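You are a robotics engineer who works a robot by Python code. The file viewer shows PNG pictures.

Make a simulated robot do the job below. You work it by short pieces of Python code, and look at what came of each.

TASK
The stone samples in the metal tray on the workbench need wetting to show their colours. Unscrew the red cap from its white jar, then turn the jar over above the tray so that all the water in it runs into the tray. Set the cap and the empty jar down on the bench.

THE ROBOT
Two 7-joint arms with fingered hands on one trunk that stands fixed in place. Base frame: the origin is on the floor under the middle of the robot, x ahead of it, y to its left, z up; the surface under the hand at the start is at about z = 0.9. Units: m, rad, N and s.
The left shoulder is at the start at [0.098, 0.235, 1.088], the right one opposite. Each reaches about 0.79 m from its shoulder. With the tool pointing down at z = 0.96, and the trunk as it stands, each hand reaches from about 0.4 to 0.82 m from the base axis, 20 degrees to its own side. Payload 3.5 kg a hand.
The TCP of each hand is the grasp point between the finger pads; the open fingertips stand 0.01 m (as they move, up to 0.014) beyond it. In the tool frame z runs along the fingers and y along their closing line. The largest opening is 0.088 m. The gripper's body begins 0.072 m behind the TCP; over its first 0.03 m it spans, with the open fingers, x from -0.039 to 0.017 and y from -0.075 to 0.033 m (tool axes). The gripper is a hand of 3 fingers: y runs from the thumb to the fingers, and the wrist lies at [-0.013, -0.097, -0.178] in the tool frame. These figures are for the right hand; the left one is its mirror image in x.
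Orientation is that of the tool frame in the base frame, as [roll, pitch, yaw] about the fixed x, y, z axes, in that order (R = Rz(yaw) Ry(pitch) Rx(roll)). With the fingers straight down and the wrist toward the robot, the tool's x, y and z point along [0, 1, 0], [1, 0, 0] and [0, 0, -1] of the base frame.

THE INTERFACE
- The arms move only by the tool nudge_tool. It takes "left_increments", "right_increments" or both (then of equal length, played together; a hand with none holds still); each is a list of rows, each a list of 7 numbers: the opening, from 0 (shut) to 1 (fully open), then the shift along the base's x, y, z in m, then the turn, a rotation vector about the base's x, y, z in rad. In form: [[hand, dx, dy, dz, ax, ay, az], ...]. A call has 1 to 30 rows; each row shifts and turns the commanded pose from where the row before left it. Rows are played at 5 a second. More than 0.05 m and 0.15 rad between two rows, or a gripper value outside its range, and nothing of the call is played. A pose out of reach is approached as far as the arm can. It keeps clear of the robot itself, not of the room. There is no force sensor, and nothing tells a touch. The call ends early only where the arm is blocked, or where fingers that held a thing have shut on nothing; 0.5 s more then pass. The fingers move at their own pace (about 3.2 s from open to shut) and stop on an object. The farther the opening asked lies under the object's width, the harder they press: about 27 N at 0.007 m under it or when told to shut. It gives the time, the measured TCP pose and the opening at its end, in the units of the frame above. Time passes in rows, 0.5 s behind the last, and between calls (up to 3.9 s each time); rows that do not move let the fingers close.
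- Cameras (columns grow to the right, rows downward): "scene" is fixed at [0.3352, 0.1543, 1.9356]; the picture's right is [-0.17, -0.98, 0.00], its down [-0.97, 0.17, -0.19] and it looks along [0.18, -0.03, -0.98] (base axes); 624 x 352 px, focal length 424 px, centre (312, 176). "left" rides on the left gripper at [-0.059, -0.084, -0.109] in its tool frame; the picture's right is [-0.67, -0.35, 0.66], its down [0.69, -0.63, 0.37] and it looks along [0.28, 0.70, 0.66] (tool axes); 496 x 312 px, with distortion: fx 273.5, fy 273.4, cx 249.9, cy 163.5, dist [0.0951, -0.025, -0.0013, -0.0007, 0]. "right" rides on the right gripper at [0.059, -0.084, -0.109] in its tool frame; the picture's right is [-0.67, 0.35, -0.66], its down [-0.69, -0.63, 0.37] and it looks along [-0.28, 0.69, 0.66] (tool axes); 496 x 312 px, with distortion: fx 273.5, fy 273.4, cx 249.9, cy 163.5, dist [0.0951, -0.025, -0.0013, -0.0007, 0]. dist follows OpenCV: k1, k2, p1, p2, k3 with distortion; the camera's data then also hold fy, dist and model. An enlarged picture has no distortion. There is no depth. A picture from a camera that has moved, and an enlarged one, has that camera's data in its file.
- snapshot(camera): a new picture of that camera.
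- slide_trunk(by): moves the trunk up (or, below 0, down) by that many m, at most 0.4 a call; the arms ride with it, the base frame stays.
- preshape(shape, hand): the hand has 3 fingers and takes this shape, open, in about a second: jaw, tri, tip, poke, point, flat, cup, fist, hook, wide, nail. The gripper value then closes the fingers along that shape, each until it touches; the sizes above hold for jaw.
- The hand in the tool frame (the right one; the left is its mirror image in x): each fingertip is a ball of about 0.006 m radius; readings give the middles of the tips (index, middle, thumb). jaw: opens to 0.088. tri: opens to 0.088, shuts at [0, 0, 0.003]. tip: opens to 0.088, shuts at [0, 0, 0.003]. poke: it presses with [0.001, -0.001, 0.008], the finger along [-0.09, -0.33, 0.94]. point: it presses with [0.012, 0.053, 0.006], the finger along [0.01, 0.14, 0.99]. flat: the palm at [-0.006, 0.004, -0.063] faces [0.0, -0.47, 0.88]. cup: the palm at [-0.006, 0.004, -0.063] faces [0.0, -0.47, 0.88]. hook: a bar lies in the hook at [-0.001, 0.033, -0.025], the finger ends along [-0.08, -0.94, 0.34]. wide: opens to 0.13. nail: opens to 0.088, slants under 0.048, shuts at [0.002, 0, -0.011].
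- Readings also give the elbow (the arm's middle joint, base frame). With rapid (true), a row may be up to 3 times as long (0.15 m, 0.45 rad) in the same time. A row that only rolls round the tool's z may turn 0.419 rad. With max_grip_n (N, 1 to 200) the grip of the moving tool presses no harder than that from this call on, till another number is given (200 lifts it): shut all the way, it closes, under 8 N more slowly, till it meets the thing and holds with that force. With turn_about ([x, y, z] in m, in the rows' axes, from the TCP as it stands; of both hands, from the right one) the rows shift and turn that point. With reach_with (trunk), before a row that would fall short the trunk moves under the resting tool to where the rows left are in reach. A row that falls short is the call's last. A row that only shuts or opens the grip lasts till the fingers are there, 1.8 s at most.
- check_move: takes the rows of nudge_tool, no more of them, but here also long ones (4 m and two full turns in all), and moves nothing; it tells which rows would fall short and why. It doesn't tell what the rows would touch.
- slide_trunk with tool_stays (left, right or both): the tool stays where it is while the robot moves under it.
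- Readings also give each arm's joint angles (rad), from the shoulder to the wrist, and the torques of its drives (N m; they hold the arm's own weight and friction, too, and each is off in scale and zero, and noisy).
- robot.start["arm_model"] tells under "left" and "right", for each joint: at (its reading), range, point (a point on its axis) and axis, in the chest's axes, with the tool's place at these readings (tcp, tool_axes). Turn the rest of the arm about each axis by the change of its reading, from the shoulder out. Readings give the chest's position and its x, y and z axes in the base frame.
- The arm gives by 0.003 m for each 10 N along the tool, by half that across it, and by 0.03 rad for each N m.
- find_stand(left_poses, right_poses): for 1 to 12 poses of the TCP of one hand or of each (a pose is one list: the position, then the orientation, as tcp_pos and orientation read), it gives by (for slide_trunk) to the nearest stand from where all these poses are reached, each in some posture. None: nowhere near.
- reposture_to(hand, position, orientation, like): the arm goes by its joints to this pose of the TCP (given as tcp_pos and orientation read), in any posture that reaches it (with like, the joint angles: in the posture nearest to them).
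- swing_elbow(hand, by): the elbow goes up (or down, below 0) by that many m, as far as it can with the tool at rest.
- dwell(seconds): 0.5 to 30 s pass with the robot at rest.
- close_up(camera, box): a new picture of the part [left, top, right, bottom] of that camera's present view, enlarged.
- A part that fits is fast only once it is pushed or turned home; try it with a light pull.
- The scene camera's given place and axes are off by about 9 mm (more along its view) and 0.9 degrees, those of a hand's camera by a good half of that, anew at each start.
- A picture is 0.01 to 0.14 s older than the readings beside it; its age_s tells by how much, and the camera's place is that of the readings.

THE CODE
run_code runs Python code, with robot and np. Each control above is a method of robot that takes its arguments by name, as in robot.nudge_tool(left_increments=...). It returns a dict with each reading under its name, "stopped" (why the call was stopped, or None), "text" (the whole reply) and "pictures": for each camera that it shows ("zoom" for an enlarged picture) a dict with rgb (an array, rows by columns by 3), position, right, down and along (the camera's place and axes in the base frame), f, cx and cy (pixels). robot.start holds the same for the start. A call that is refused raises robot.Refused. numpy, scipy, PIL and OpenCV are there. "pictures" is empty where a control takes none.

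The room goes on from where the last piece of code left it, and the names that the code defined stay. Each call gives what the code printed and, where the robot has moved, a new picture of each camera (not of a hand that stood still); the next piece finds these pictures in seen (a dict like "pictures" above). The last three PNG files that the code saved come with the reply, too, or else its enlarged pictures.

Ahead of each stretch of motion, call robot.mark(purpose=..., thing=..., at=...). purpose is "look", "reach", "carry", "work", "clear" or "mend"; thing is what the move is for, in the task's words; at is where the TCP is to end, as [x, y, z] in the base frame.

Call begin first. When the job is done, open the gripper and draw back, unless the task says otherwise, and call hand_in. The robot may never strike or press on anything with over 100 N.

Request:
begin()

```text
The code runs in /workdir/runs/start0.
clock: 0.0
left_tcp_pos: [0.4231, 0.3698, 1.197]
left_orientation: [-3.141, 0.002, 1.572]
left_width: 0.0877
left_shape: jaw
left_fingertips: [[-0.005, 0.0492, 0.0021], [0.0088, 0.0498, 0.0026], [0.0004, -0.0495, 0.0014]]
left_joint angles: [1.407, 1.801, -0.302, 1.873, 2.505, -2.145, 1.342]
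left_joint torques: [5.25, 5.57, 4.04, -2.0, -0.09, 0.1, 0.03]
left_elbow: [0.1553, 0.5179, 1.1866]
right_tcp_pos: [0.399, -0.0783, 1.2384]
right_orientation: [-3.141, 0.002, 1.571]
right_width: 0.0876
right_shape: jaw
right_fingertips: [[0.0051, 0.0493, 0.0013], [-0.0092, 0.0503, 0.0027], [0.0003, -0.0492, 0.001]]
right_joint angles: [2.656, 1.124, -1.391, 1.873, 2.576, -2.046, 2.025]
right_joint torques: [7.71, 0.63, 2.96, -3.6, -0.39, 0.01, 0.06]
right_elbow: [0.2457, -0.3614, 1.333]
trunk travel left (down, up): [-0.165, 0.289]
chest position: [0.038, 0.0004, 1.0847]
chest axes: [[0.9752, -0.0002, -0.2214], [0.0, 1.0, -0.001], [0.2214, 0.001, 0.9752]]
at 0 s; pictures: scene, right, left
```

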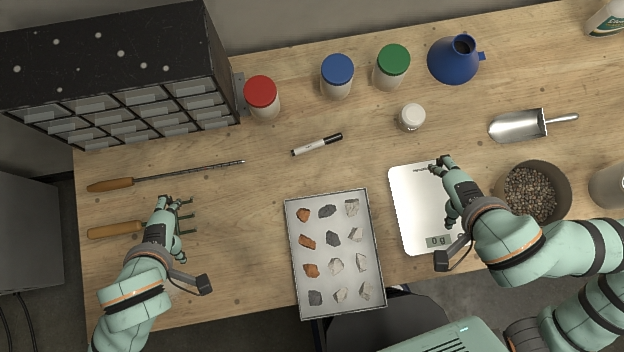

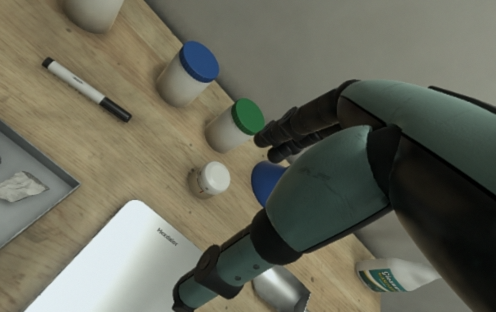

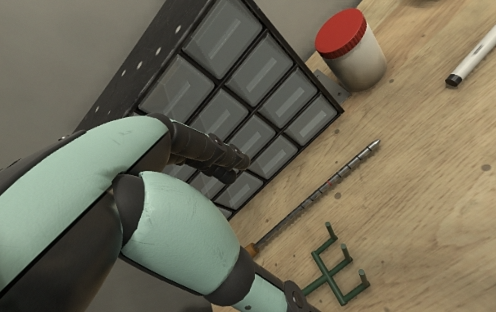

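```python
import numpy as np, cv2, json
from PIL import Image
S=robot.start
for k,v in S.items():
    if k not in('pictures','text'): print(k,v)
for c,p in S['pictures'].items():
    print(c,{k:v for k,v in p.items() if k!='rgb'})
z1=robot.close_up(camera='scene',box=[210,50,330,140])['pictures']['zoom']
z2=robot.close_up(camera='left',box=[290,0,420,110])['pictures']['zoom']
z3=robot.close_up(camera='scene',box=[260,170,420,340])['pictures']['zoom']
for z in (z1,z2,z3): print(z['rgb'].shape,{k:v for k,v in z.items() if k!='rgb'})
```

```text
stopped None
clock 0.0
left_tcp_pos [0.4231, 0.3698, 1.197]
left_orientation [-3.141, 0.002, 1.572]
left_width 0.0877
left_shape jaw
left_fingertips [[-0.005, 0.0492, 0.0021], [0.0088, 0.0498, 0.0026], [0.0004, -0.0495, 0.0014]]
left_joint angles [1.407, 1.801, -0.302, 1.873, 2.505, -2.145, 1.342]
left_joint torques [5.25, 5.57, 4.04, -2.0, -0.09, 0.1, 0.03]
left_elbow [0.1553, 0.5179, 1.1866]
right_tcp_pos [0.399, -0.0783, 1.2384]
right_orientation [-3.141, 0.002, 1.571]
right_width 0.0876
right_shape jaw
right_fingertips [[0.0051, 0.0493, 0.0013], [-0.0092, 0.0503, 0.0027], [0.0003, -0.0492, 0.001]]
right_joint angles [2.656, 1.124, -1.391, 1.873, 2.576, -2.046, 2.025]
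right_joint torques [7.71, 0.63, 2.96, -3.6, -0.39, 0.01, 0.06]
right_elbow [0.2457, -0.3614, 1.333]
trunk travel left (down, up) [-0.165, 0.289]
chest position [0.038, 0.0004, 1.0847]
chest axes [[0.9752, -0.0002, -0.2214], [0.0, 1.0, -0.001], [0.2214, 0.001, 0.9752]]
arm_model {'left': {'at': [1.40691, 1.8017, -0.30177, 1.87291, 2.50437, -2.14553, 1.34181], 'range': [[-1.15192, 2.96706], [-0.40143, 2.56563], [-2.56563, 2.56563], [0.03491, 2.51327], [-2.86234, 2.86234], [-2.86234, 2.86234], [-3.00197, 3.00197]], 'point': [[0.0366, 0.1719, 0.0008], [0.0562, 0.2344, 0.0169], [0.0623, 0.3208, 0.0427], [0.0893, 0.5141, 0.1273], [0.1321, 0.4871, 0.2088], [0.211, 0.3791, 0.3498], [0.2531, 0.3791, 0.3143]], 'axis': [[0.0011, -0.9551, -0.2964], [0.1605, -0.2924, 0.9427], [-0.067, -0.9561, -0.2852], [0.8925, 0.0703, -0.4455], [-0.4059, 0.5561, -0.7253], [-0.9256, -0.1974, -0.323], [-0.7649, -0.0012, 0.6441]], 'slides': [False, False, False, False, False, False, False], 'tcp': [0.3452, 0.3666, 0.1981], 'tool_axes': [[-0.0011, 1.0, 0.0006], [0.9748, 0.001, 0.2233], [0.2233, 0.0008, -0.9748]]}, 'right': {'at': [2.65691, 1.12347, -1.39138, 1.87326, 2.57593, -2.04518, 2.02528], 'range': [[-1.15192, 2.96706], [-0.40143, 2.56563], [-2.56563, 2.56563], [0.03491, 2.51327], [-2.86234, 2.86234], [-2.86234, 2.86234], [-3.00197, 3.00197]], 'point': [[0.0367, -0.1741, 0.0005], [0.0459, -0.2304, 0.0363], [0.0743, -0.2777, 0.1079], [0.1457, -0.3635, 0.289], [0.1628, -0.282, 0.3366], [0.1774, -0.0936, 0.3822], [0.2194, -0.0935, 0.3468]], 'axis': [[-0.0006, -0.9556, 0.2946], [0.8861, -0.1371, -0.4427], [0.3145, -0.5238, 0.7917], [-0.9326, -0.0151, 0.3605], [0.0751, 0.9691, 0.2349], [0.8831, 0.3815, 0.273], [0.7648, 0.0016, -0.6443]], 'slides': [False, False, False, False, False, False, False], 'tcp':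 [0.3115, -0.0806, 0.2305], 'tool_axes': [[-0.0017, 1.0, 0.0005], [0.9748, 0.0015, 0.2231], [0.2231, 0.0009, -0.9748]]}}
scene {'position': array([0.3352, 0.1543, 1.9356]), 'right': array([-0.1738, -0.9848,  0.    ]), 'down': array([-0.9674,  0.1708, -0.1868]), 'along': array([ 0.1839, -0.0325, -0.9824]), 'f': 424.0, 'cx': 312.0, 'cy': 176.0, 'age_s': 0.085}
right {'position': array([ 0.3149, -0.0179,  1.3473]), 'right': array([ 0.3511, -0.6677,  0.6564]), 'down': array([-0.6285, -0.6877, -0.3635]), 'along': array([ 0.6941, -0.2848, -0.6611]), 'f': 273.5, 'cx': 249.9, 'cy': 163.5, 'fy': 273.4, 'dist': array([ 0.0951, -0.025 , -0.0013, -0.0007,  0.    ]), 'model': 'radial', 'age_s': 0.054}
left {'position': array([0.3396, 0.3107, 1.3066]), 'right': array([-0.3474, -0.6713, -0.6547]), 'down': array([-0.6306,  0.684 , -0.3667]), 'along': array([ 0.694 ,  0.2854, -0.661 ]), 'f': 273.5, 'cx': 249.9, 'cy': 163.5, 'fy': 273.4, 'dist': array([ 0.0951, -0.025 , -0.0013, -0.0007,  0.    ]), 'model': 'radial', 'age_s': 0.051}
(352, 624, 3) {'position': array([0.3352, 0.1543, 1.9356]), 'right': array([-0.1738, -0.9848,  0.    ]), 'down': array([-0.9674,  0.1708, -0.1868]), 'along': array([ 0.1839, -0.0325, -0.9824]), 'f': 1658.1, 'cx': 476.3, 'cy': 492.8, 'age_s': 0.085}
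(312, 496, 3) {'position': array([0.3396, 0.3107, 1.3066]), 'right': array([-0.3474, -0.6713, -0.6547]), 'down': array([-0.6306,  0.684 , -0.3667]), 'along': array([ 0.694 ,  0.2854, -0.661 ]), 'f': 798.7, 'cx': -49.4, 'cy': 462.3, 'age_s': 0.051}
(352, 624, 3) {'position': array([0.3352, 0.1543, 1.9356]), 'right': array([-0.1738, -0.9848,  0.    ]), 'down': array([-0.9674,  0.1708, -0.1868]), 'along': array([ 0.1839, -0.0325, -0.9824]), 'f': 877.8, 'cx': 254.0, 'cy': 12.4, 'age_s': 0.085}
at 0 s; pictures: 002_zoom.png, 003_zoom.png, 004_zoom.png
```

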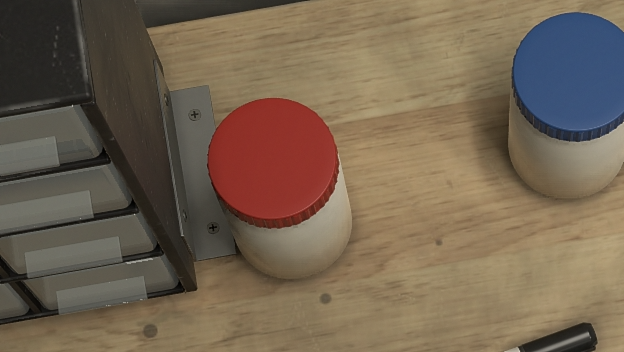

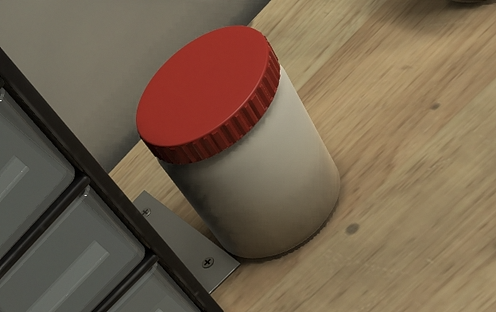

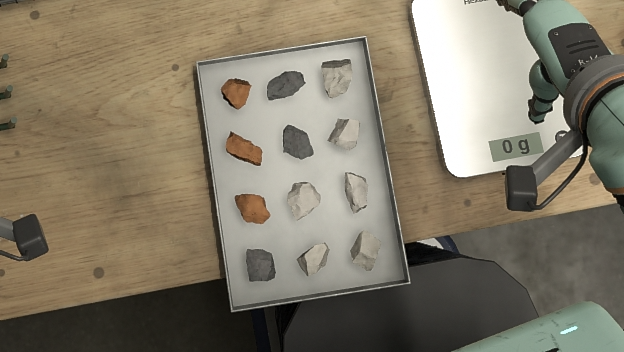

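```python
from scipy.spatial.transform import Rotation as Rot
from scipy.optimize import least_squares
def ray(p,u,v):
    f=p['f'];fy=p.get('fy',f)
    if p.get('dist') is not None:
        K=np.array([[f,0,p['cx']],[0,fy,p['cy']],[0,0,1.]])
        x,y=cv2.undistortPoints(np.array([[[u,v]]],float),K,np.array(p['dist'],float))[0,0]
    else: x=(u-p['cx'])/f;y=(v-p['cy'])/fy
    d=x*np.array(p['right'])+y*np.array(p['down'])+np.array(p['along'])
    return np.array(p['position']),d/np.linalg.norm(d)
def onz(p,u,v,z):
    o,d=ray(p,u,v);return o+d*(z-o[2])/d[2]
def proj(p,P):
    P=np.atleast_2d(P)-np.array(p['position'])
    M=np.linalg.inv(np.array([p['right'],p['down'],p['along']]).T)
    c=P@M.T;x=c[:,0]/c[:,2];y=c[:,1]/c[:,2]
    if p.get('dist') is not None:
        k1,k2,p1,p2,k3=p['dist'];r2=x*x+y*y;g=1+k1*r2+k2*r2**2+k3*r2**3
        x,y=x*g+2*p1*x*y+p2*(r2+2*x*x),y*g+p1*(r2+2*y*y)+2*p2*x*y
    return np.c_[x*p['f']+p['cx'],y*p.get('fy',p['f'])+p['cy']]
def tri(*obs):
    A=np.zeros((3,3));b=np.zeros(3);rs=[]
    for p,u,v in obs:
        o,d=ray(p,u,v);M=np.eye(3)-np.outer(d,d);A+=M;b+=M@o;rs.append((o,M))
    X=np.linalg.solve(A,b);return X.round(4),[round(float(np.linalg.norm(M@(X-o))),4) for o,M in rs]
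sc=S['pictures']['scene'];L0=S['pictures']['left'];R0=S['pictures']['right']
print('capcentre',tri((z1,272,159),(z2,203,86)))
print('screw',tri((z1,213,228),(z2,208,262)), tri((z1,194.5,115),(z2,146,212)))
print('knot',tri((z1,325,298),(z2,352,229)),tri((z1,438,242),(z2,434,106)))
print('blue cap',tri((sc,337,68),(R0,200,61)),'green',tri((sc,394,58),(R0,249,115)))
print('tray corner',tri((z3,365,37),(R0,79,184)))
print('pen',tri((sc,291,153),(R0,44,61),(L0,449,84)))
for n,(u,v) in dict(a=(196,61),b=(365,37),c=(410,283),d=(231,311)).items(): print(n,onz(z3,u,v,0.925))
print('edge',onz(z3,0,320,.9),onz(z3,215,279,.9),onz(z3,470,233,.9))
print('back',onz(sc,215,55,.9),onz(sc,540,3,.9))
for n,(u,v) in dict(cabcorner=(240,124),cab2=(85,152),drilltip=(245,161),drillh=(88,188),rake=(194,201),rake2=(195,231),pen1=(291,153),pen2=(342,136),sc1=(389,168),sc2=(405,255),small=(412,120)).items(): print(n,onz(sc,u,v,0.9))
z4=robot.close_up(camera='right',box=[0,100,160,270])['pictures']['zoom']
z5=robot.close_up(camera='scene',box=[150,20,470,330])['pictures']['zoom']
z6=robot.close_up(camera='right',box=[30,0,170,80])['pictures']['zoom']
```

```text
capcentre (array([0.7284, 0.2047, 1.0021]), [0.0039, 0.0039])
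screw (array([0.7356, 0.2581, 0.8908]), [0.0023, 0.0023]) (array([0.8164, 0.2583, 0.8906]), [0.0028, 0.0028])
knot (array([0.6758, 0.193 , 0.8871]), [0.0025, 0.0025]) (array([0.7   , 0.1131, 0.8883]), [0.0029, 0.0029])
blue cap (array([0.7426, 0.0251, 1.0281]), [0.0009, 0.0009]) green (array([ 0.7437, -0.1064,  1.0287]), [0.0028, 0.0028])
tray corner (array([0.4668, 0.0058, 0.97  ]), [0.0004, 0.0004])
pen (array([0.59 , 0.165, 0.919]), [0.0036, 0.0085, 0.0096])
a [0.47957409 0.19708239 0.925     ]
b [ 0.47314626 -0.00148387  0.925     ]
c [0.19409462 0.00381259 0.925     ]
d [0.19932665 0.20396739 0.925     ]
edge [0.23161908 0.46295978 0.9       ] [0.23335656 0.21721357 0.9       ] [ 0.23259595 -0.07901497  0.9       ]
back [0.89222314 0.3148677  0.9       ] [ 0.88964776 -0.5676766   0.9       ]
cabcorner [0.69359625 0.2771086  0.9       ]
cab2 [0.68867449 0.67120327 0.9       ]
drilltip [0.59584037 0.27855029 0.9       ]
drillh [0.59558671 0.67080222 0.9       ]
rake [0.51786995 0.41662858 0.9       ]
rake2 [0.4446319  0.42322743 0.9       ]
pen1 [0.59614311 0.16176703 0.9       ]
pen2 [0.61736359 0.0273239  0.9       ]
sc1 [ 0.51567556 -0.07269985  0.9       ]
sc2 [ 0.30010875 -0.06630059  0.9       ]
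small [ 0.62788784 -0.15638449  0.9       ]
at 0 s; pictures: 005_zoom.png, 006_zoom.png, 007_zoom.png
```

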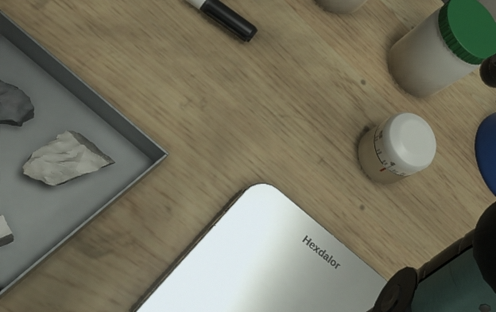

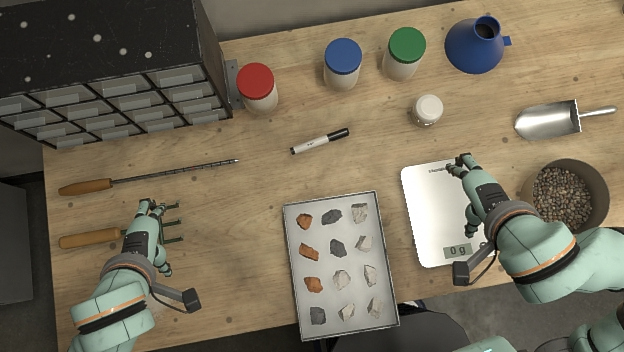

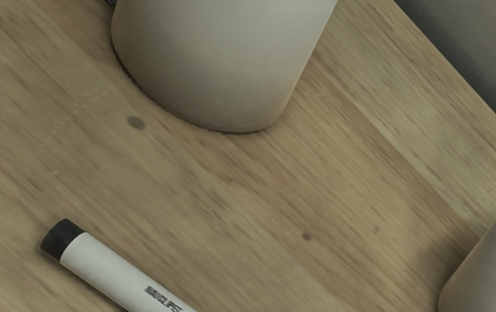

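```python
def zoom(cam,box): return robot.close_up(camera=cam,box=[int(b) for b in box])['pictures']['zoom']
def tiles(cam,W,H,nx,ny):
    out=[]
    for i in range(nx):
        for j in range(ny):
            out.append(zoom(cam,[i*W/nx,j*H/ny,(i+1)*W/nx,(j+1)*H/ny]))
    return out
Ts=tiles('scene',624,352,4,4);Tl=tiles('left',496,312,3,3);Tr=tiles('right',496,312,3,3)
def ortho(T,z=0.9,x0=0.15,x1=0.95,y0=-0.45,y1=0.7,res=0.001):
    xs=np.arange(x1,x0,-res);ys=np.arange(y1,y0,-res)
    X,Y=np.meshgrid(xs,ys,indexing='ij');P=np.c_[X.ravel(),Y.ravel(),np.full(X.size,z)]
    out=np.zeros(X.shape+(3,),np.uint8)
    for p in T:
        uv=proj(p,P).astype(np.float32).reshape(X.shape+(2,))
        h,w=p['rgb'].shape[:2]
        m=(uv[...,0]>0)&(uv[...,0]<w-1)&(uv[...,1]>0)&(uv[...,1]<h-1)&(((P-p['position'])@p['along'])>0).reshape(X.shape)
        im=cv2.remap(np.ascontiguousarray(p['rgb']),uv[...,0],uv[...,1],cv2.INTER_LINEAR)
        out[m]=im[m]
    return out
Os,Ol,Or=ortho(Ts),ortho(Tl),ortho(Tr)
Image.fromarray(Os).save('os.png');Image.fromarray(Ol).save('ol.png');Image.fromarray(Or).save('or.png')
```

```text
at 0 s; pictures: os.png, ol.png, or.png
```

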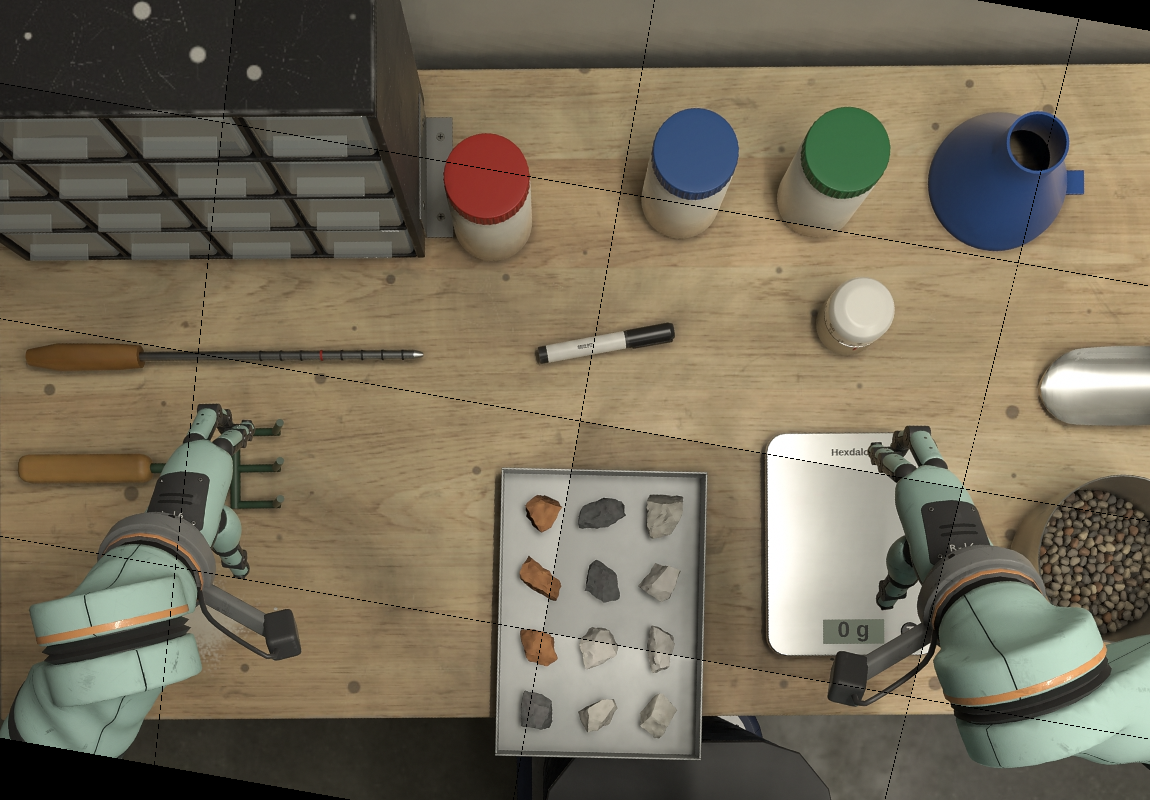

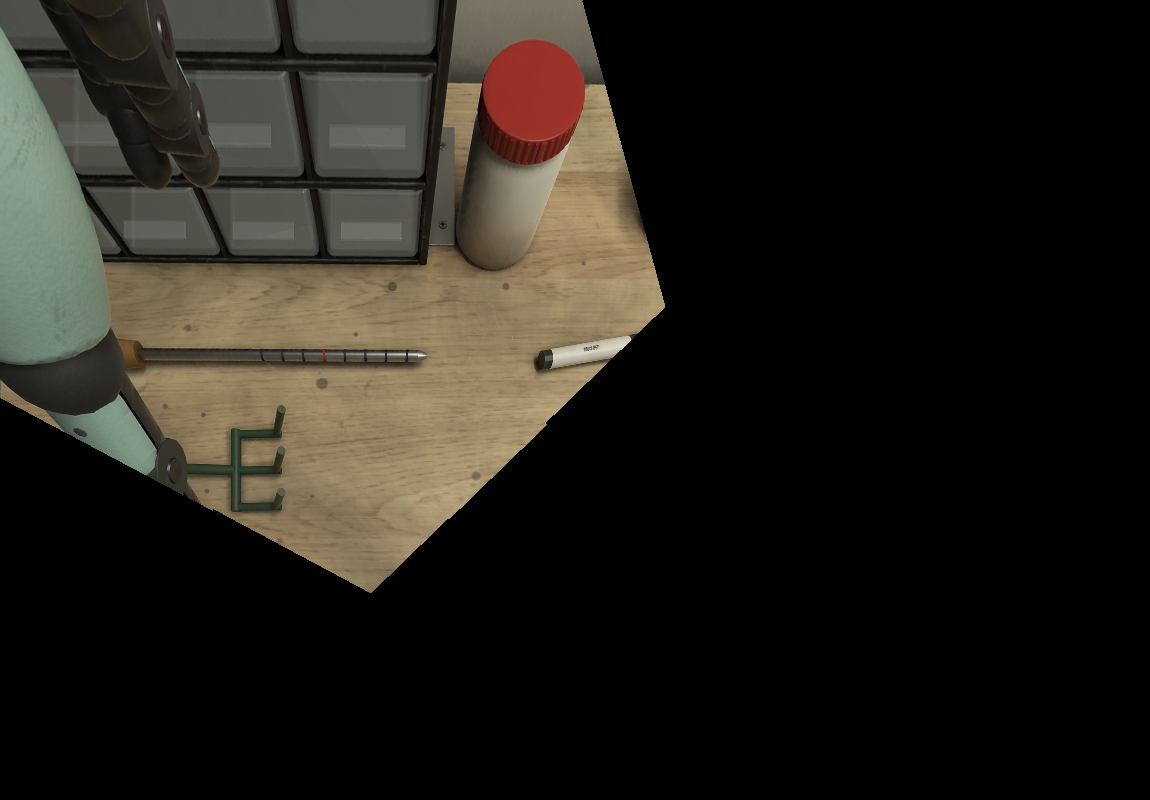

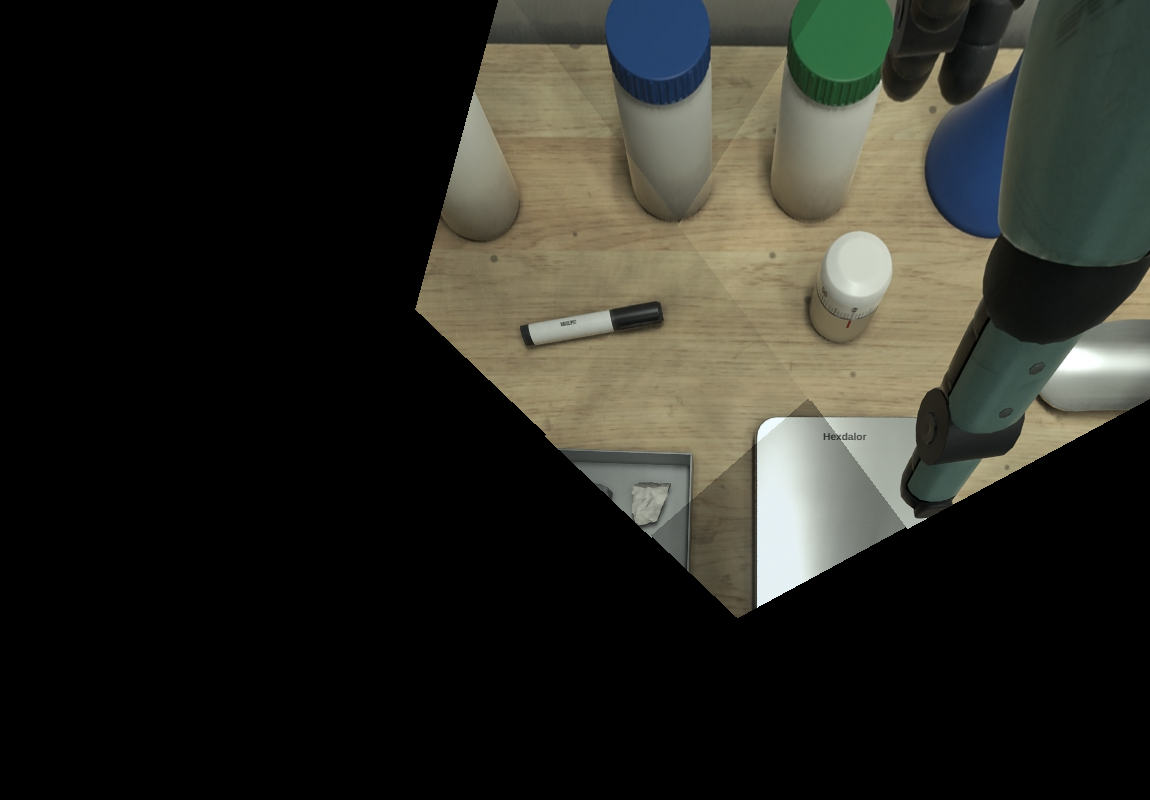

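```python
def pose(st,h): return np.array(st[h+'_tcp_pos']),Rot.from_euler('xyz',st[h+'_orientation']).as_matrix()
def tips(st,h):
    p,R=pose(st,h);return p+np.array(st[h+'_fingertips'])@R.T
def draw(p,pts,r=None,col=(255,0,0),im=None):
    im=np.ascontiguousarray(p['rgb']).copy() if im is None else im
    for P,uv in zip(np.atleast_2d(pts),proj(p,pts)):
        rr=1 if r is None else r*p['f']/((P-p['position'])@p['along'])
        if abs(uv).max()<5000: cv2.circle(im,tuple(int(round(c*16)) for c in uv),int(abs(rr)*16),col,1,cv2.LINE_AA,4)
    return im
a=zoom('right',[230,100,330,180]);b=zoom('left',[190,120,290,200])
c=zoom('scene',[140,185,210,275]);d=zoom('scene',[415,145,485,240])
Image.fromarray(np.hstack([draw(a,tips(S,'right'),.006),draw(b,tips(S,'left'),.006)])).save('a.png')
Image.fromarray(np.hstack([draw(c,tips(S,'left'),.006),draw(d,tips(S,'right'),.006)])).save('b.png')
ftz=dict(a=a,b=b,c=c,d=d)
print(proj(a,tips(S,'right')),proj(b,tips(S,'left')),proj(c,tips(S,'left')),proj(d,tips(S,'right')))
```

```text
[[198.61962061 213.04739226]
 [248.15402227 269.68285518]
 [-54.02056371 804.43401012]] [[231.20246874 135.73664551]
 [180.25424562 189.73633503]
 [482.32869372 730.68859613]] [[333.96136785  57.33949627]
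 [303.66451036  61.51838155]
 [347.76380668 279.30706212]] [[249.99497591  75.74600414]
 [279.24314875  68.93646849]
 [311.18006111 287.756278  ]]
at 0 s; pictures: a.png, b.png
```

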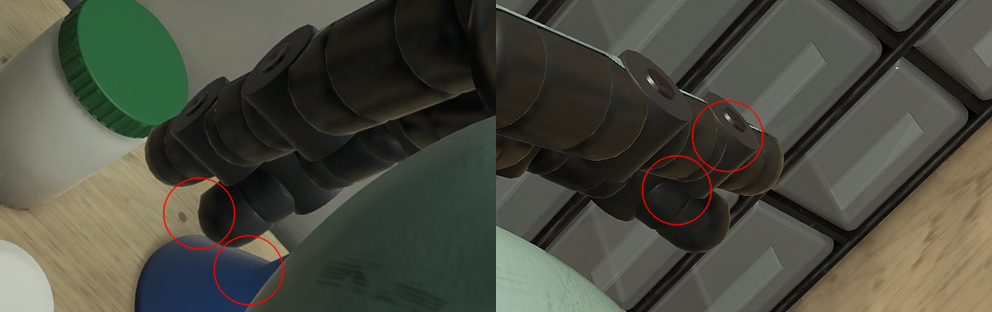

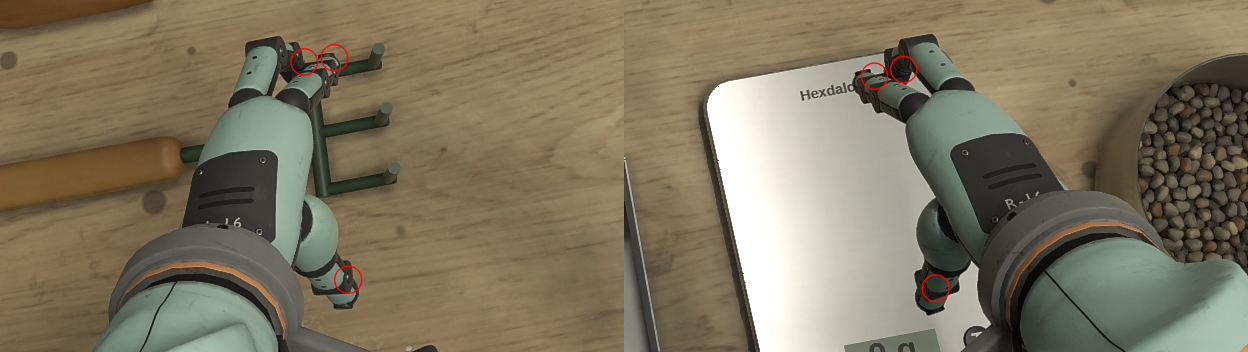

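```python
def hp(O):
    g=cv2.cvtColor(O,cv2.COLOR_RGB2GRAY).astype(np.float32)
    m=(g==0).astype(np.uint8)
    g=cv2.inpaint(g.astype(np.uint8),m,2,cv2.INPAINT_TELEA).astype(np.float32)
    g=np.log(g+5);return cv2.GaussianBlur(g,(0,0),1.2)-cv2.GaussianBlur(g,(0,0),6)
Hs,Hl,Hr=hp(Os),hp(Ol),hp(Or)
def o2w(c,r): return np.array([0.95-r*.001,0.7-c*.001,0.9])
def match(A,B,pa,pb,h=10,s=5):
    t=A[pa[1]-h:pa[1]+h+1,pa[0]-h:pa[0]+h+1];w=B[pb[1]-h-s:pb[1]+h+s+1,pb[0]-h-s:pb[0]+h+s+1]
    r=cv2.matchTemplate(w,t,cv2.TM_CCOEFF_NORMED);r2=cv2.resize(r,None,fx=8,fy=8,interpolation=cv2.INTER_CUBIC)
    j,i=np.unravel_index(r2.argmax(),r2.shape)
    return (pb[0]-s+(i+.5)/8-.5,pb[1]-s+(j+.5)/8-.5),r.max()
ML=[((506,277),(506,286)),((390,279),(392,286)),((320,378),(322,383)),((185,324),(188,328)),((474,468),(476,476)),((586,253),(584,263)),((354,328),(356,334)),((440,216),(443,225)),((440,136),(443,145)),((161,404),(165,406))]
MR=[((506,277),(494,258)),((586,253),(575,234)),((779,270),(772,255)),((860,386),(853,374)),((935,126),(933,109))]
obs=[]
for M,H,cam,p0 in((ML,Hl,'left',L0),(MR,Hr,'right',R0)):
    for pa,pb in M:
        q,scr=match(Hs,H,pa,pb,h=8,s=3);print(cam,pa,np.round(q,1),round(scr,2))
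        if scr>.5: obs.append((cam,p0,proj(sc,o2w(*pa))[0],proj(p0,o2w(*q))[0]))
def corr(p,x):
    B=np.array([p['right'],p['down'],p['along']]).T
    B2=B@Rot.from_rotvec(x[3:6]).as_matrix();q=dict(p)
    q['position']=np.array(p['position'])+B@x[:3];q['right'],q['down'],q['along']=B2.T;return q
IDX=dict(scene=slice(0,6),left=slice(6,12),right=slice(12,18))
ftobs=[('right',ftz['a'],tips(S,'right')[0],(180,153),3),('right',ftz['a'],tips(S,'right')[1],(233,212),3),
('left',ftz['b'],tips(S,'left')[0],(252,161),3),('left',ftz['b'],tips(S,'left')[1],(200,218),3),
('scene',ftz['c'],tips(S,'left')[1],(297,68),4),('scene',ftz['d'],tips(S,'right')[1],(278,71),4),
('scene',ftz['c'],tips(S,'left')[2],(342,291),6),('scene',ftz['d'],tips(S,'right')[2],(307,295),6),
('scene',ftz['c'],tips(S,'left')[0],(326,67),5),('scene',ftz['d'],tips(S,'right')[0],(243,82),5)]
def res(x):
    r=[];s=corr(sc,x[0:6])
    for cam,p0,us,uh in obs:
        r+=list((onz(s,*us,x[18])-onz(corr(p0,x[IDX[cam]]),*uh,x[18]))[:2]/.0007)
    for cam,p,P,uv,sd in ftobs: r+=list((proj(corr(p,x[IDX[cam]]),P)[0]-uv)/sd)
    r+=list(x[:6]/np.array([.007,.007,.012,.012,.012,.012]))
    for k in(6,12): r+=list(x[k:k+6]/np.array([.004,.004,.006,.007,.007,.007]))
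    r.append((x[18]-.9)/.005)
    return np.array(r)
o=least_squares(res,np.r_[np.zeros(18),.9]);X=o.x
print(X.round(4),o.cost);print(np.sqrt(np.diag(np.linalg.inv(o.jac.T@o.jac))).round(4));print(o.fun.round(1))
C=lambda p,cam:corr(p,X[IDX[cam]])
print('cap',tri((C(z1,'scene'),272,159),(C(z2,'left'),203,86)))
print('tray',tri((C(z3,'scene'),365.5,37),(C(z4,'right'),167,154)))
print('blue cap',tri((C(sc,'scene'),337,68),(C(R0,'right'),200,61)))
```

```text
left (506, 277) [505.8 286.1] 1.0
left (390, 279) [391.6 286.3] 0.99
left (320, 378) [321.4 382.8] 0.99
left (185, 324) [187.6 327.4] 0.97
left (474, 468) [473.6 473.7] 0.98
left (586, 253) [584.6 263.6] 0.97
left (354, 328) [355.6 333.8] 0.93
left (440, 216) [441.7 223.8] 0.9
left (440, 136) [439.7 144.3] 0.02
left (161, 404) [163.1 406.6] 0.83
right (506, 277) [494.1 258.4] 0.99
right (586, 253) [576.2 234.7] 1.0
right (779, 270) [772.6 255.2] 0.98
right (860, 386) [853.4 374.6] 0.96
right (935, 126) [932.2 109.6] 0.93
[ 9.000e-04 -6.000e-04  1.000e-03  2.900e-03  2.000e-03  3.700e-03
 -3.800e-03 -3.800e-03  1.700e-03  5.300e-03  1.000e-03 -1.090e-02
  3.800e-03  8.600e-03  2.500e-03 -7.800e-03 -3.700e-03 -1.090e-02
  9.007e-01] 11.086968814844932
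[0.0034 0.004  0.0021 0.0053 0.0038 0.0027 0.0009 0.0008 0.0022 0.0036
 0.0042 0.0025 0.0007 0.0008 0.002  0.0038 0.0032 0.0022 0.003 ]
[ 0.6 -0.4  0.5 -0.1  0.1 -0.2 -0.1 -0.   0.3  0.1  0.4 -0.2  0.  -0.2
 -1.3  0.4 -0.   0.3 -0.1 -0.3 -0.4  0.   0.1  0.2 -0.   0.4  0.1 -0.1
  0.7 -0.  -0.2  0.2  0.1  0.7 -0.1 -0.5  0.2  0.5 -0.9  0.5  0.1 -0.5
  0.1 -0.5  0.4 -0.3  0.4 -0.4  0.1 -0.1  0.1  0.2  0.2  0.3 -0.9 -0.9
  0.3  0.8  0.1 -1.6  0.9  2.2  0.4 -1.1 -0.5 -1.6  0.1]
cap (array([0.7291, 0.2025, 1.0117]), [0.0011, 0.0011])
tray (array([ 0.4752, -0.0047,  0.9298]), [0.0003, 0.0003])
blue cap (array([0.7554, 0.0171, 1.0062]), [0.0004, 0.0004])
at 0 s; pictures: none, as the robot has not moved
```

```python
def circ(c,r,n=90,R=np.eye(3)):
    t=np.linspace(0,2*np.pi,n);return np.array(c)+np.c_[r*np.cos(t),r*np.sin(t),0*t]@R.T
def redmask(p):
    im=p['rgb'].astype(float);m=((im[...,0]>1.9*im[...,1])&(im[...,0]>1.9*im[...,2])&(im[...,0]>30)&(im[...,1]<1.35*im[...,2]+8)).astype(np.uint8)
    m=cv2.morphologyEx(m,cv2.MORPH_CLOSE,np.ones((3,3)));return m
def redcont(p):
    cs,_=cv2.findContours(redmask(p),cv2.RETR_EXTERNAL,cv2.CHAIN_APPROX_NONE);return max(cs,key=cv2.contourArea)[:,0,:].astype(float)
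def hulld(p,P,pts):
    h=cv2.convexHull(proj(p,P).astype(np.float32),returnPoints=False)[:,0];V=proj(p,P)[h]
    E=np.roll(V,-1,0)-V;k=np.linalg.norm(E,axis=1)>1e-6;V=V[k];E=E[k];N=np.c_[E[:,1],-E[:,0]]/np.linalg.norm(E,axis=1)[:,None]
    if ((V.mean(0)-V[0])@N[0])>0:N=-N
    return ((pts[:,None,:]-V[None])*N[None]).sum(-1).max(1)
views=[C(z1,'scene'),C(z2,'left')];conts=[redcont(v)[::4] for v in views]
def f(x):
    P=np.r_[circ(x[:3],x[3]),circ(x[:3]-[0,0,x[4]],x[3])]
    return np.concatenate([hulld(v,P,c)+.5 for v,c in zip(views,conts)])
o=least_squares(f,[.729,.2025,1.011,.037,.018],x_scale=.001,loss='soft_l1');cap=o.x;print(cap.round(4),np.std(o.fun))
def poly(p,Ps,im=None,col=(0,255,0)):
    im=np.ascontiguousarray(p['rgb']).copy() if im is None else im
    for P in Ps: cv2.polylines(im,[(proj(p,P)*16).astype(np.int32)],False,col,1,cv2.LINE_AA,4)
    return im
Ps=[circ(cap[:3],cap[3]),circ(cap[:3]-[0,0,cap[4]],cap[3]),circ([cap[0],cap[1],.9007],.0365)]
Image.fromarray(poly(views[0],Ps)).save('a.png');Image.fromarray(np.hstack([poly(views[1],Ps),poly(C(z6,'right'),Ps)])).save('b.png')
s=C(z3,'scene')
for n,(u,v) in dict(a=(196,61),b=(365.5,37),c=(410,283),d=(231,311)).items(): print(n,onz(s,u,v,0.93))
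print('cab top corner',tri((C(z1,'scene'),91,101),(C(L0,'left'),251,0)))
print('cab base',onz(C(z1,'scene'),197,290,.9007))
for z in(1.1,1.15,1.2): print(onz(C(z1,'scene'),92,101,z))
```

```text
[0.7301 0.2032 1.0131 0.0377 0.0153] 1.4080462736783836
a [0.48218428 0.19357568 0.93      ]
b [ 0.47495177 -0.00449783  0.93      ]
c [0.19756626 0.00254971 0.93      ]
d [0.20359783 0.20148935 0.93      ]
cab top corner (array([0.7127, 0.2756, 1.157 ]), [0.0044, 0.0044])
cab base [0.69647804 0.27144607 0.9007    ]
[0.74175994 0.28867614 1.1       ]
[0.71744494 0.28056894 1.15      ]
[0.69312995 0.27246174 1.2       ]
at 0 s; pictures: a.png, b.png
```

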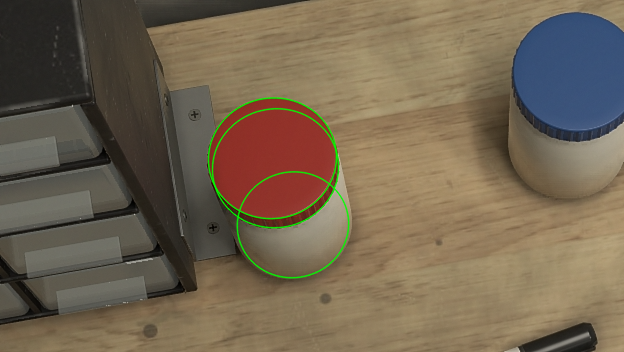

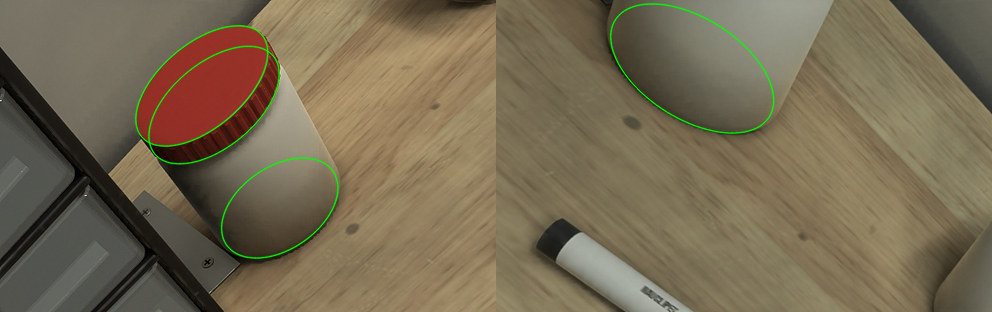

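```python
AM=S['arm_model'];st=S
def fk(h,q,st_=None):
    st_=st_ or st;m=AM[h];R=np.eye(3);t=np.zeros(3);pts=[];axs=[]
    for i in range(7):
        p=R@np.array(m['point'][i])+t;a=np.array(m['axis'][i]);a=R@(a/np.linalg.norm(a));pts.append(p);axs.append(a)
        Ri=cv2.Rodrigues(a*(q[i]-m['at'][i]))[0];R=Ri@R;t=Ri@(t-p)+p
    Cc=np.array(st_['chest axes']).T;c=np.array(st_['chest position'])
    return Cc@(R@np.array(m['tcp'])+t)+c,Cc@R@np.array(m['tool_axes']).T,np.array(pts)@Cc.T+c,np.array(axs)@Cc.T
for h in('left','right'):
    p,R,pts,ax=fk(h,S[h+'_joint angles']);print(p.round(4),S[h+'_tcp_pos']);print(pts.round(3));print(((pts[4:]-p)@R).round(3),(ax[4:]@R).round(2))
def Rz(d):return Rot.from_euler('z',d,degrees=True).as_matrix()
def Ry(d):return Rot.from_euler('y',d,degrees=True).as_matrix()
def Rx(d):return Rot.from_euler('x',d,degrees=True).as_matrix()
RS=np.array([[0,0,1],[0,-1,0],[1,0,0.]]).T  # right side grasp: x up, y -Y, z +X
def side(az,pitch): return Rz(az)@Ry(pitch)@RS
RD=np.array([[0,1,0],[1,0,0],[0,0,-1.]]).T
def eul(R):return list(Rot.from_matrix(R).as_euler('xyz'))
def row(g,p0,R0,p1,R1):return [float(g)]+[float(v) for v in np.array(p1)-p0]+[float(v) for v in Rot.from_matrix(R1@R0.T).as_rotvec()]
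J=np.array([.730,.203,.9007])
p0,Ra=pose(S,'right')
for az in(30,45,60):
  for pit in(15,30):
    Rg=side(az,pit);pg=J+[0,0,.055]+.01*Rg[:,2];pp=pg-.08*Rg[:,2]+[0,0,.02]
    r=robot.check_move(right_increments=[row(1,p0,Ra,pp,Rg),row(1,pp,Rg,pg,Rg)]);print(az,pit,r['text'])
    print(robot.find_stand(right_poses=[list(pg)+eul(Rg)])['text'])
print(r.keys())
```

```text
[0.4186 0.3667 1.2009] [0.4231, 0.3698, 1.197]
[[0.074 0.172 1.077]
 [0.097 0.235 1.089]
 [0.108 0.321 1.112]
 [0.153 0.515 1.188]
 [0.213 0.488 1.258]
 [0.321 0.38  1.379]
 [0.355 0.38  1.335]]
[[ 0.121 -0.205 -0.058]
 [ 0.013 -0.097 -0.178]
 [ 0.013 -0.064 -0.134]] [[ 0.56 -0.56  0.62]
 [-0.2  -0.97  0.11]
 [ 0.   -0.6  -0.8 ]]
[ 0.393  -0.0803  1.2406] [0.399, -0.0783, 1.2384]
[[ 0.074 -0.174  1.077]
 [ 0.091 -0.23   1.11 ]
 [ 0.134 -0.277  1.174]
 [ 0.244 -0.363  1.334]
 [ 0.271 -0.282  1.377]
 [ 0.296 -0.093  1.418]
 [ 0.329 -0.093  1.374]]
[[-0.201 -0.122 -0.137]
 [-0.013 -0.097 -0.178]
 [-0.013 -0.064 -0.134]] [[ 0.97  0.13 -0.21]
 [ 0.38  0.92 -0.07]
 [-0.    0.6   0.8 ]]
30 15 right hand would fall short: row 1, 2 (row 1: the arm would meet the robot's body; short by 0.005 m and 0.017 rad; no clear posture reaches the last pose from here; with reach_with the robot looks for a place from which the rows are in reach)
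right fingertips at the last pose, as now bent (base frame): [[0.763, 0.166, 0.958], [0.761, 0.164, 0.945], [0.711, 0.25, 0.954]]
by: None
30 30 right hand would fall short: row 1, 2 (row 1: the arm would meet the robot's body; short by 0.146 m and 0.489 rad; no clear posture reaches the last pose from here; with reach_with the robot looks for a place from which the rows are in reach)
right fingertips at the last pose, as now bent (base frame): [[0.763, 0.166, 0.955], [0.758, 0.162, 0.942], [0.71, 0.25, 0.951]]
by: None
45 15 right hand would fall short: row 2 (row 2: the arm would meet the robot's body; short by 0.017 m and 0.0 rad; the last pose is in reach with the trunk moved by -0.15 m; with reach_with the robot looks for a place from which the rows are in reach)
right fingertips at the last pose, as now bent (base frame): [[0.771, 0.176, 0.958], [0.77, 0.174, 0.945], [0.699, 0.245, 0.954]]
by: -0.1
45 30 right hand would fall short: row 2 (row 2: the arm would meet the robot's body; short by 0.026 m and 0.0 rad; no clear posture reaches the last pose from here; with reach_with the robot looks for a place from which the rows are in reach)
right fingertips at the last pose, as now bent (base frame): [[0.771, 0.176, 0.955], [0.767, 0.171, 0.942], [0.698, 0.244, 0.951]]
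by: None
60 15 every row is in reach
right fingertips at the last pose, as now bent (base frame): [[0.776, 0.188, 0.958], [0.776, 0.186, 0.945], [0.689, 0.236, 0.954]]
by: -0.1
60 30 every row is in reach
right fingertips at the last pose, as now bent (base frame): [[0.776, 0.189, 0.955], [0.774, 0.183, 0.942], [0.689, 0.235, 0.951]]
by: -0.1
dict_keys(['stopped', 'text', 'every row is in reach', 'right fingertips at the last pose, as now bent (base frame)', 'pictures'])
at 0 s; pictures: scene
```

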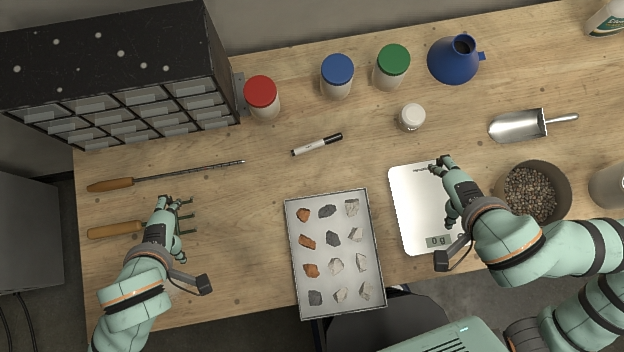

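```python
pl,Rl=pose(S,'left')
G=np.array([.730,.203,1.008])
def short(r): return r['text'].split('\n')[0][:260]
def lrows(W,t0,t1,step=30):
    rows=[row(1,pl,Rl,G+[0,0,.06],Rz(15)@RD),[1,0,0,-.06,0,0,0],[1,0,0,.025,0,0,0]]
    d=np.r_[W,1.008]-G
    n=3
    for i in range(n): rows.append([1,*(d/n),0,0,np.radians(t0-15)/n])
    rows.append([1,0,0,-.025,0,0,0])
    for t in range(t0,t1,step): rows.append([1,0,0,0,0,0,np.radians(step)])
    return [[float(v) for v in r] for r in rows]
import time
for W in([.54,.25],[.47,.28],[.40,.30]):
    for t0 in(-60,-90,-120,-150,-180):
        t=time.time();r=robot.check_move(left_increments=lrows(W,t0,t0+420));print(W,t0,short(r),round(time.time()-t,1))
```

```text
[0.54, 0.25] -60 left hand would fall short: row 13, 14, 15, 16, 17, 18, 19 (row 13: joint 3, 7 at its end (1 is at the shoulder); short by 0.001 m and 0.279 rad; another posture of the arm reaches the last pose; with reach_with the robot looks for a place from which the rows  1.3
[0.54, 0.25] -90 left hand would fall short: row 14, 15, 16, 17, 18, 19, 20 (row 14: joint 3, 7 at its end (1 is at the shoulder); short by 0.002 m and 0.279 rad; another posture of the arm reaches the last pose; with reach_with the robot looks for a place from which the rows  1.2
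[0.54, 0.25] -120 left hand would fall short: row 6, 7, 8, 15, 16, 17, 18, 19, 20, 21 (row 6: joint 5 at its end (1 is at the shoulder); short by 0.022 m and 0.262 rad; another posture of the arm reaches the last pose; with reach_with the robot looks for a place from which the  1.1
[0.54, 0.25] -150 left hand would fall short: row 6, 7, 8, 9, 16, 17, 18, 19, 20, 21 (row 6: joint 5 at its end (1 is at the shoulder); short by 0.051 m and 0.733 rad; another posture of the arm reaches the last pose; with reach_with the robot looks for a place from which the r 1.2
[0.54, 0.25] -180 left hand would fall short: row 5, 6, 7, 8, 9, 10, 17, 18, 19, 20, 21 (row 5: joint 5 at its end (1 is at the shoulder); short by 0.006 m and 0.087 rad; another posture of the arm reaches the last pose; with reach_with the robot looks for a place from which th 1.8
[0.47, 0.28] -60 left hand would fall short: row 13, 14, 15, 16, 17, 18, 19 (row 13: joint 3, 7 at its end (1 is at the shoulder); short by 0.003 m and 0.454 rad; another posture of the arm reaches the last pose; with reach_with the robot looks for a place from which the rows  1.3
[0.47, 0.28] -90 left hand would fall short: row 14, 15, 16, 17, 18, 19, 20 (row 14: joint 3, 7 at its end (1 is at the shoulder); short by 0.003 m and 0.454 rad; another posture of the arm reaches the last pose; with reach_with the robot looks for a place from which the rows  1.5
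[0.47, 0.28] -120 left hand would fall short: row 6, 7, 8, 15, 16, 17, 18, 19, 20, 21 (row 6: joint 5 at its end (1 is at the shoulder); short by 0.04 m and 0.349 rad; another posture of the arm reaches the last pose; with reach_with the robot looks for a place from which the r 1.4
[0.47, 0.28] -150 left hand would fall short: row 6, 7, 8, 9, 16, 17, 18, 19, 20, 21 (row 6: joint 5 at its end (1 is at the shoulder); short by 0.077 m and 0.82 rad; another posture of the arm reaches the last pose; with reach_with the robot looks for a place from which the ro 1.2
[0.47, 0.28] -180 left hand would fall short: row 5, 6, 7, 8, 9, 10, 17, 18, 19, 20, 21 (row 5: joint 5 at its end (1 is at the shoulder); short by 0.014 m and 0.175 rad; another posture of the arm reaches the last pose; with reach_with the robot looks for a place from which th 1.5
[0.4, 0.3] -60 left hand would fall short: row 12, 13, 14, 15, 16, 17, 18 (row 12: joint 2, 7 at its end (1 is at the shoulder); short by 0.002 m and 0.157 rad; another posture of the arm reaches the last pose; with reach_with the robot looks for a place from which the rows  1.4
[0.4, 0.3] -90 left hand would fall short: row 13, 14, 15, 16, 17, 18, 19 (row 13: joint 2, 7 at its end (1 is at the shoulder); short by 0.002 m and 0.157 rad; another posture of the arm reaches the last pose; with reach_with the robot looks for a place from which the rows  1.4
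[0.4, 0.3] -120 left hand would fall short: row 6, 7, 8, 14, 15, 16, 17, 18, 19, 20 (row 6: joint 5 at its end (1 is at the shoulder); short by 0.058 m and 0.401 rad; another posture of the arm reaches the last pose; with reach_with the robot looks for a place from which the  1.1
[0.4, 0.3] -150 left hand would fall short: row 6, 7, 8, 9, 15, 16, 17, 18, 19, 20, 21 (row 6: joint 5 at its end (1 is at the shoulder); short by 0.105 m and 0.873 rad; another posture of the arm reaches the last pose; with reach_with the robot looks for a place from which t 1.2
[0.4, 0.3] -180 left hand would fall short: row 5, 6, 7, 8, 9, 10, 16, 17, 18, 19, 20, 21 (row 5: joint 5 at its end (1 is at the shoulder); short by 0.023 m and 0.227 rad; another posture of the arm reaches the last pose; with reach_with the robot looks for a place from whic 1.3
at 0 s; pictures: scene
```

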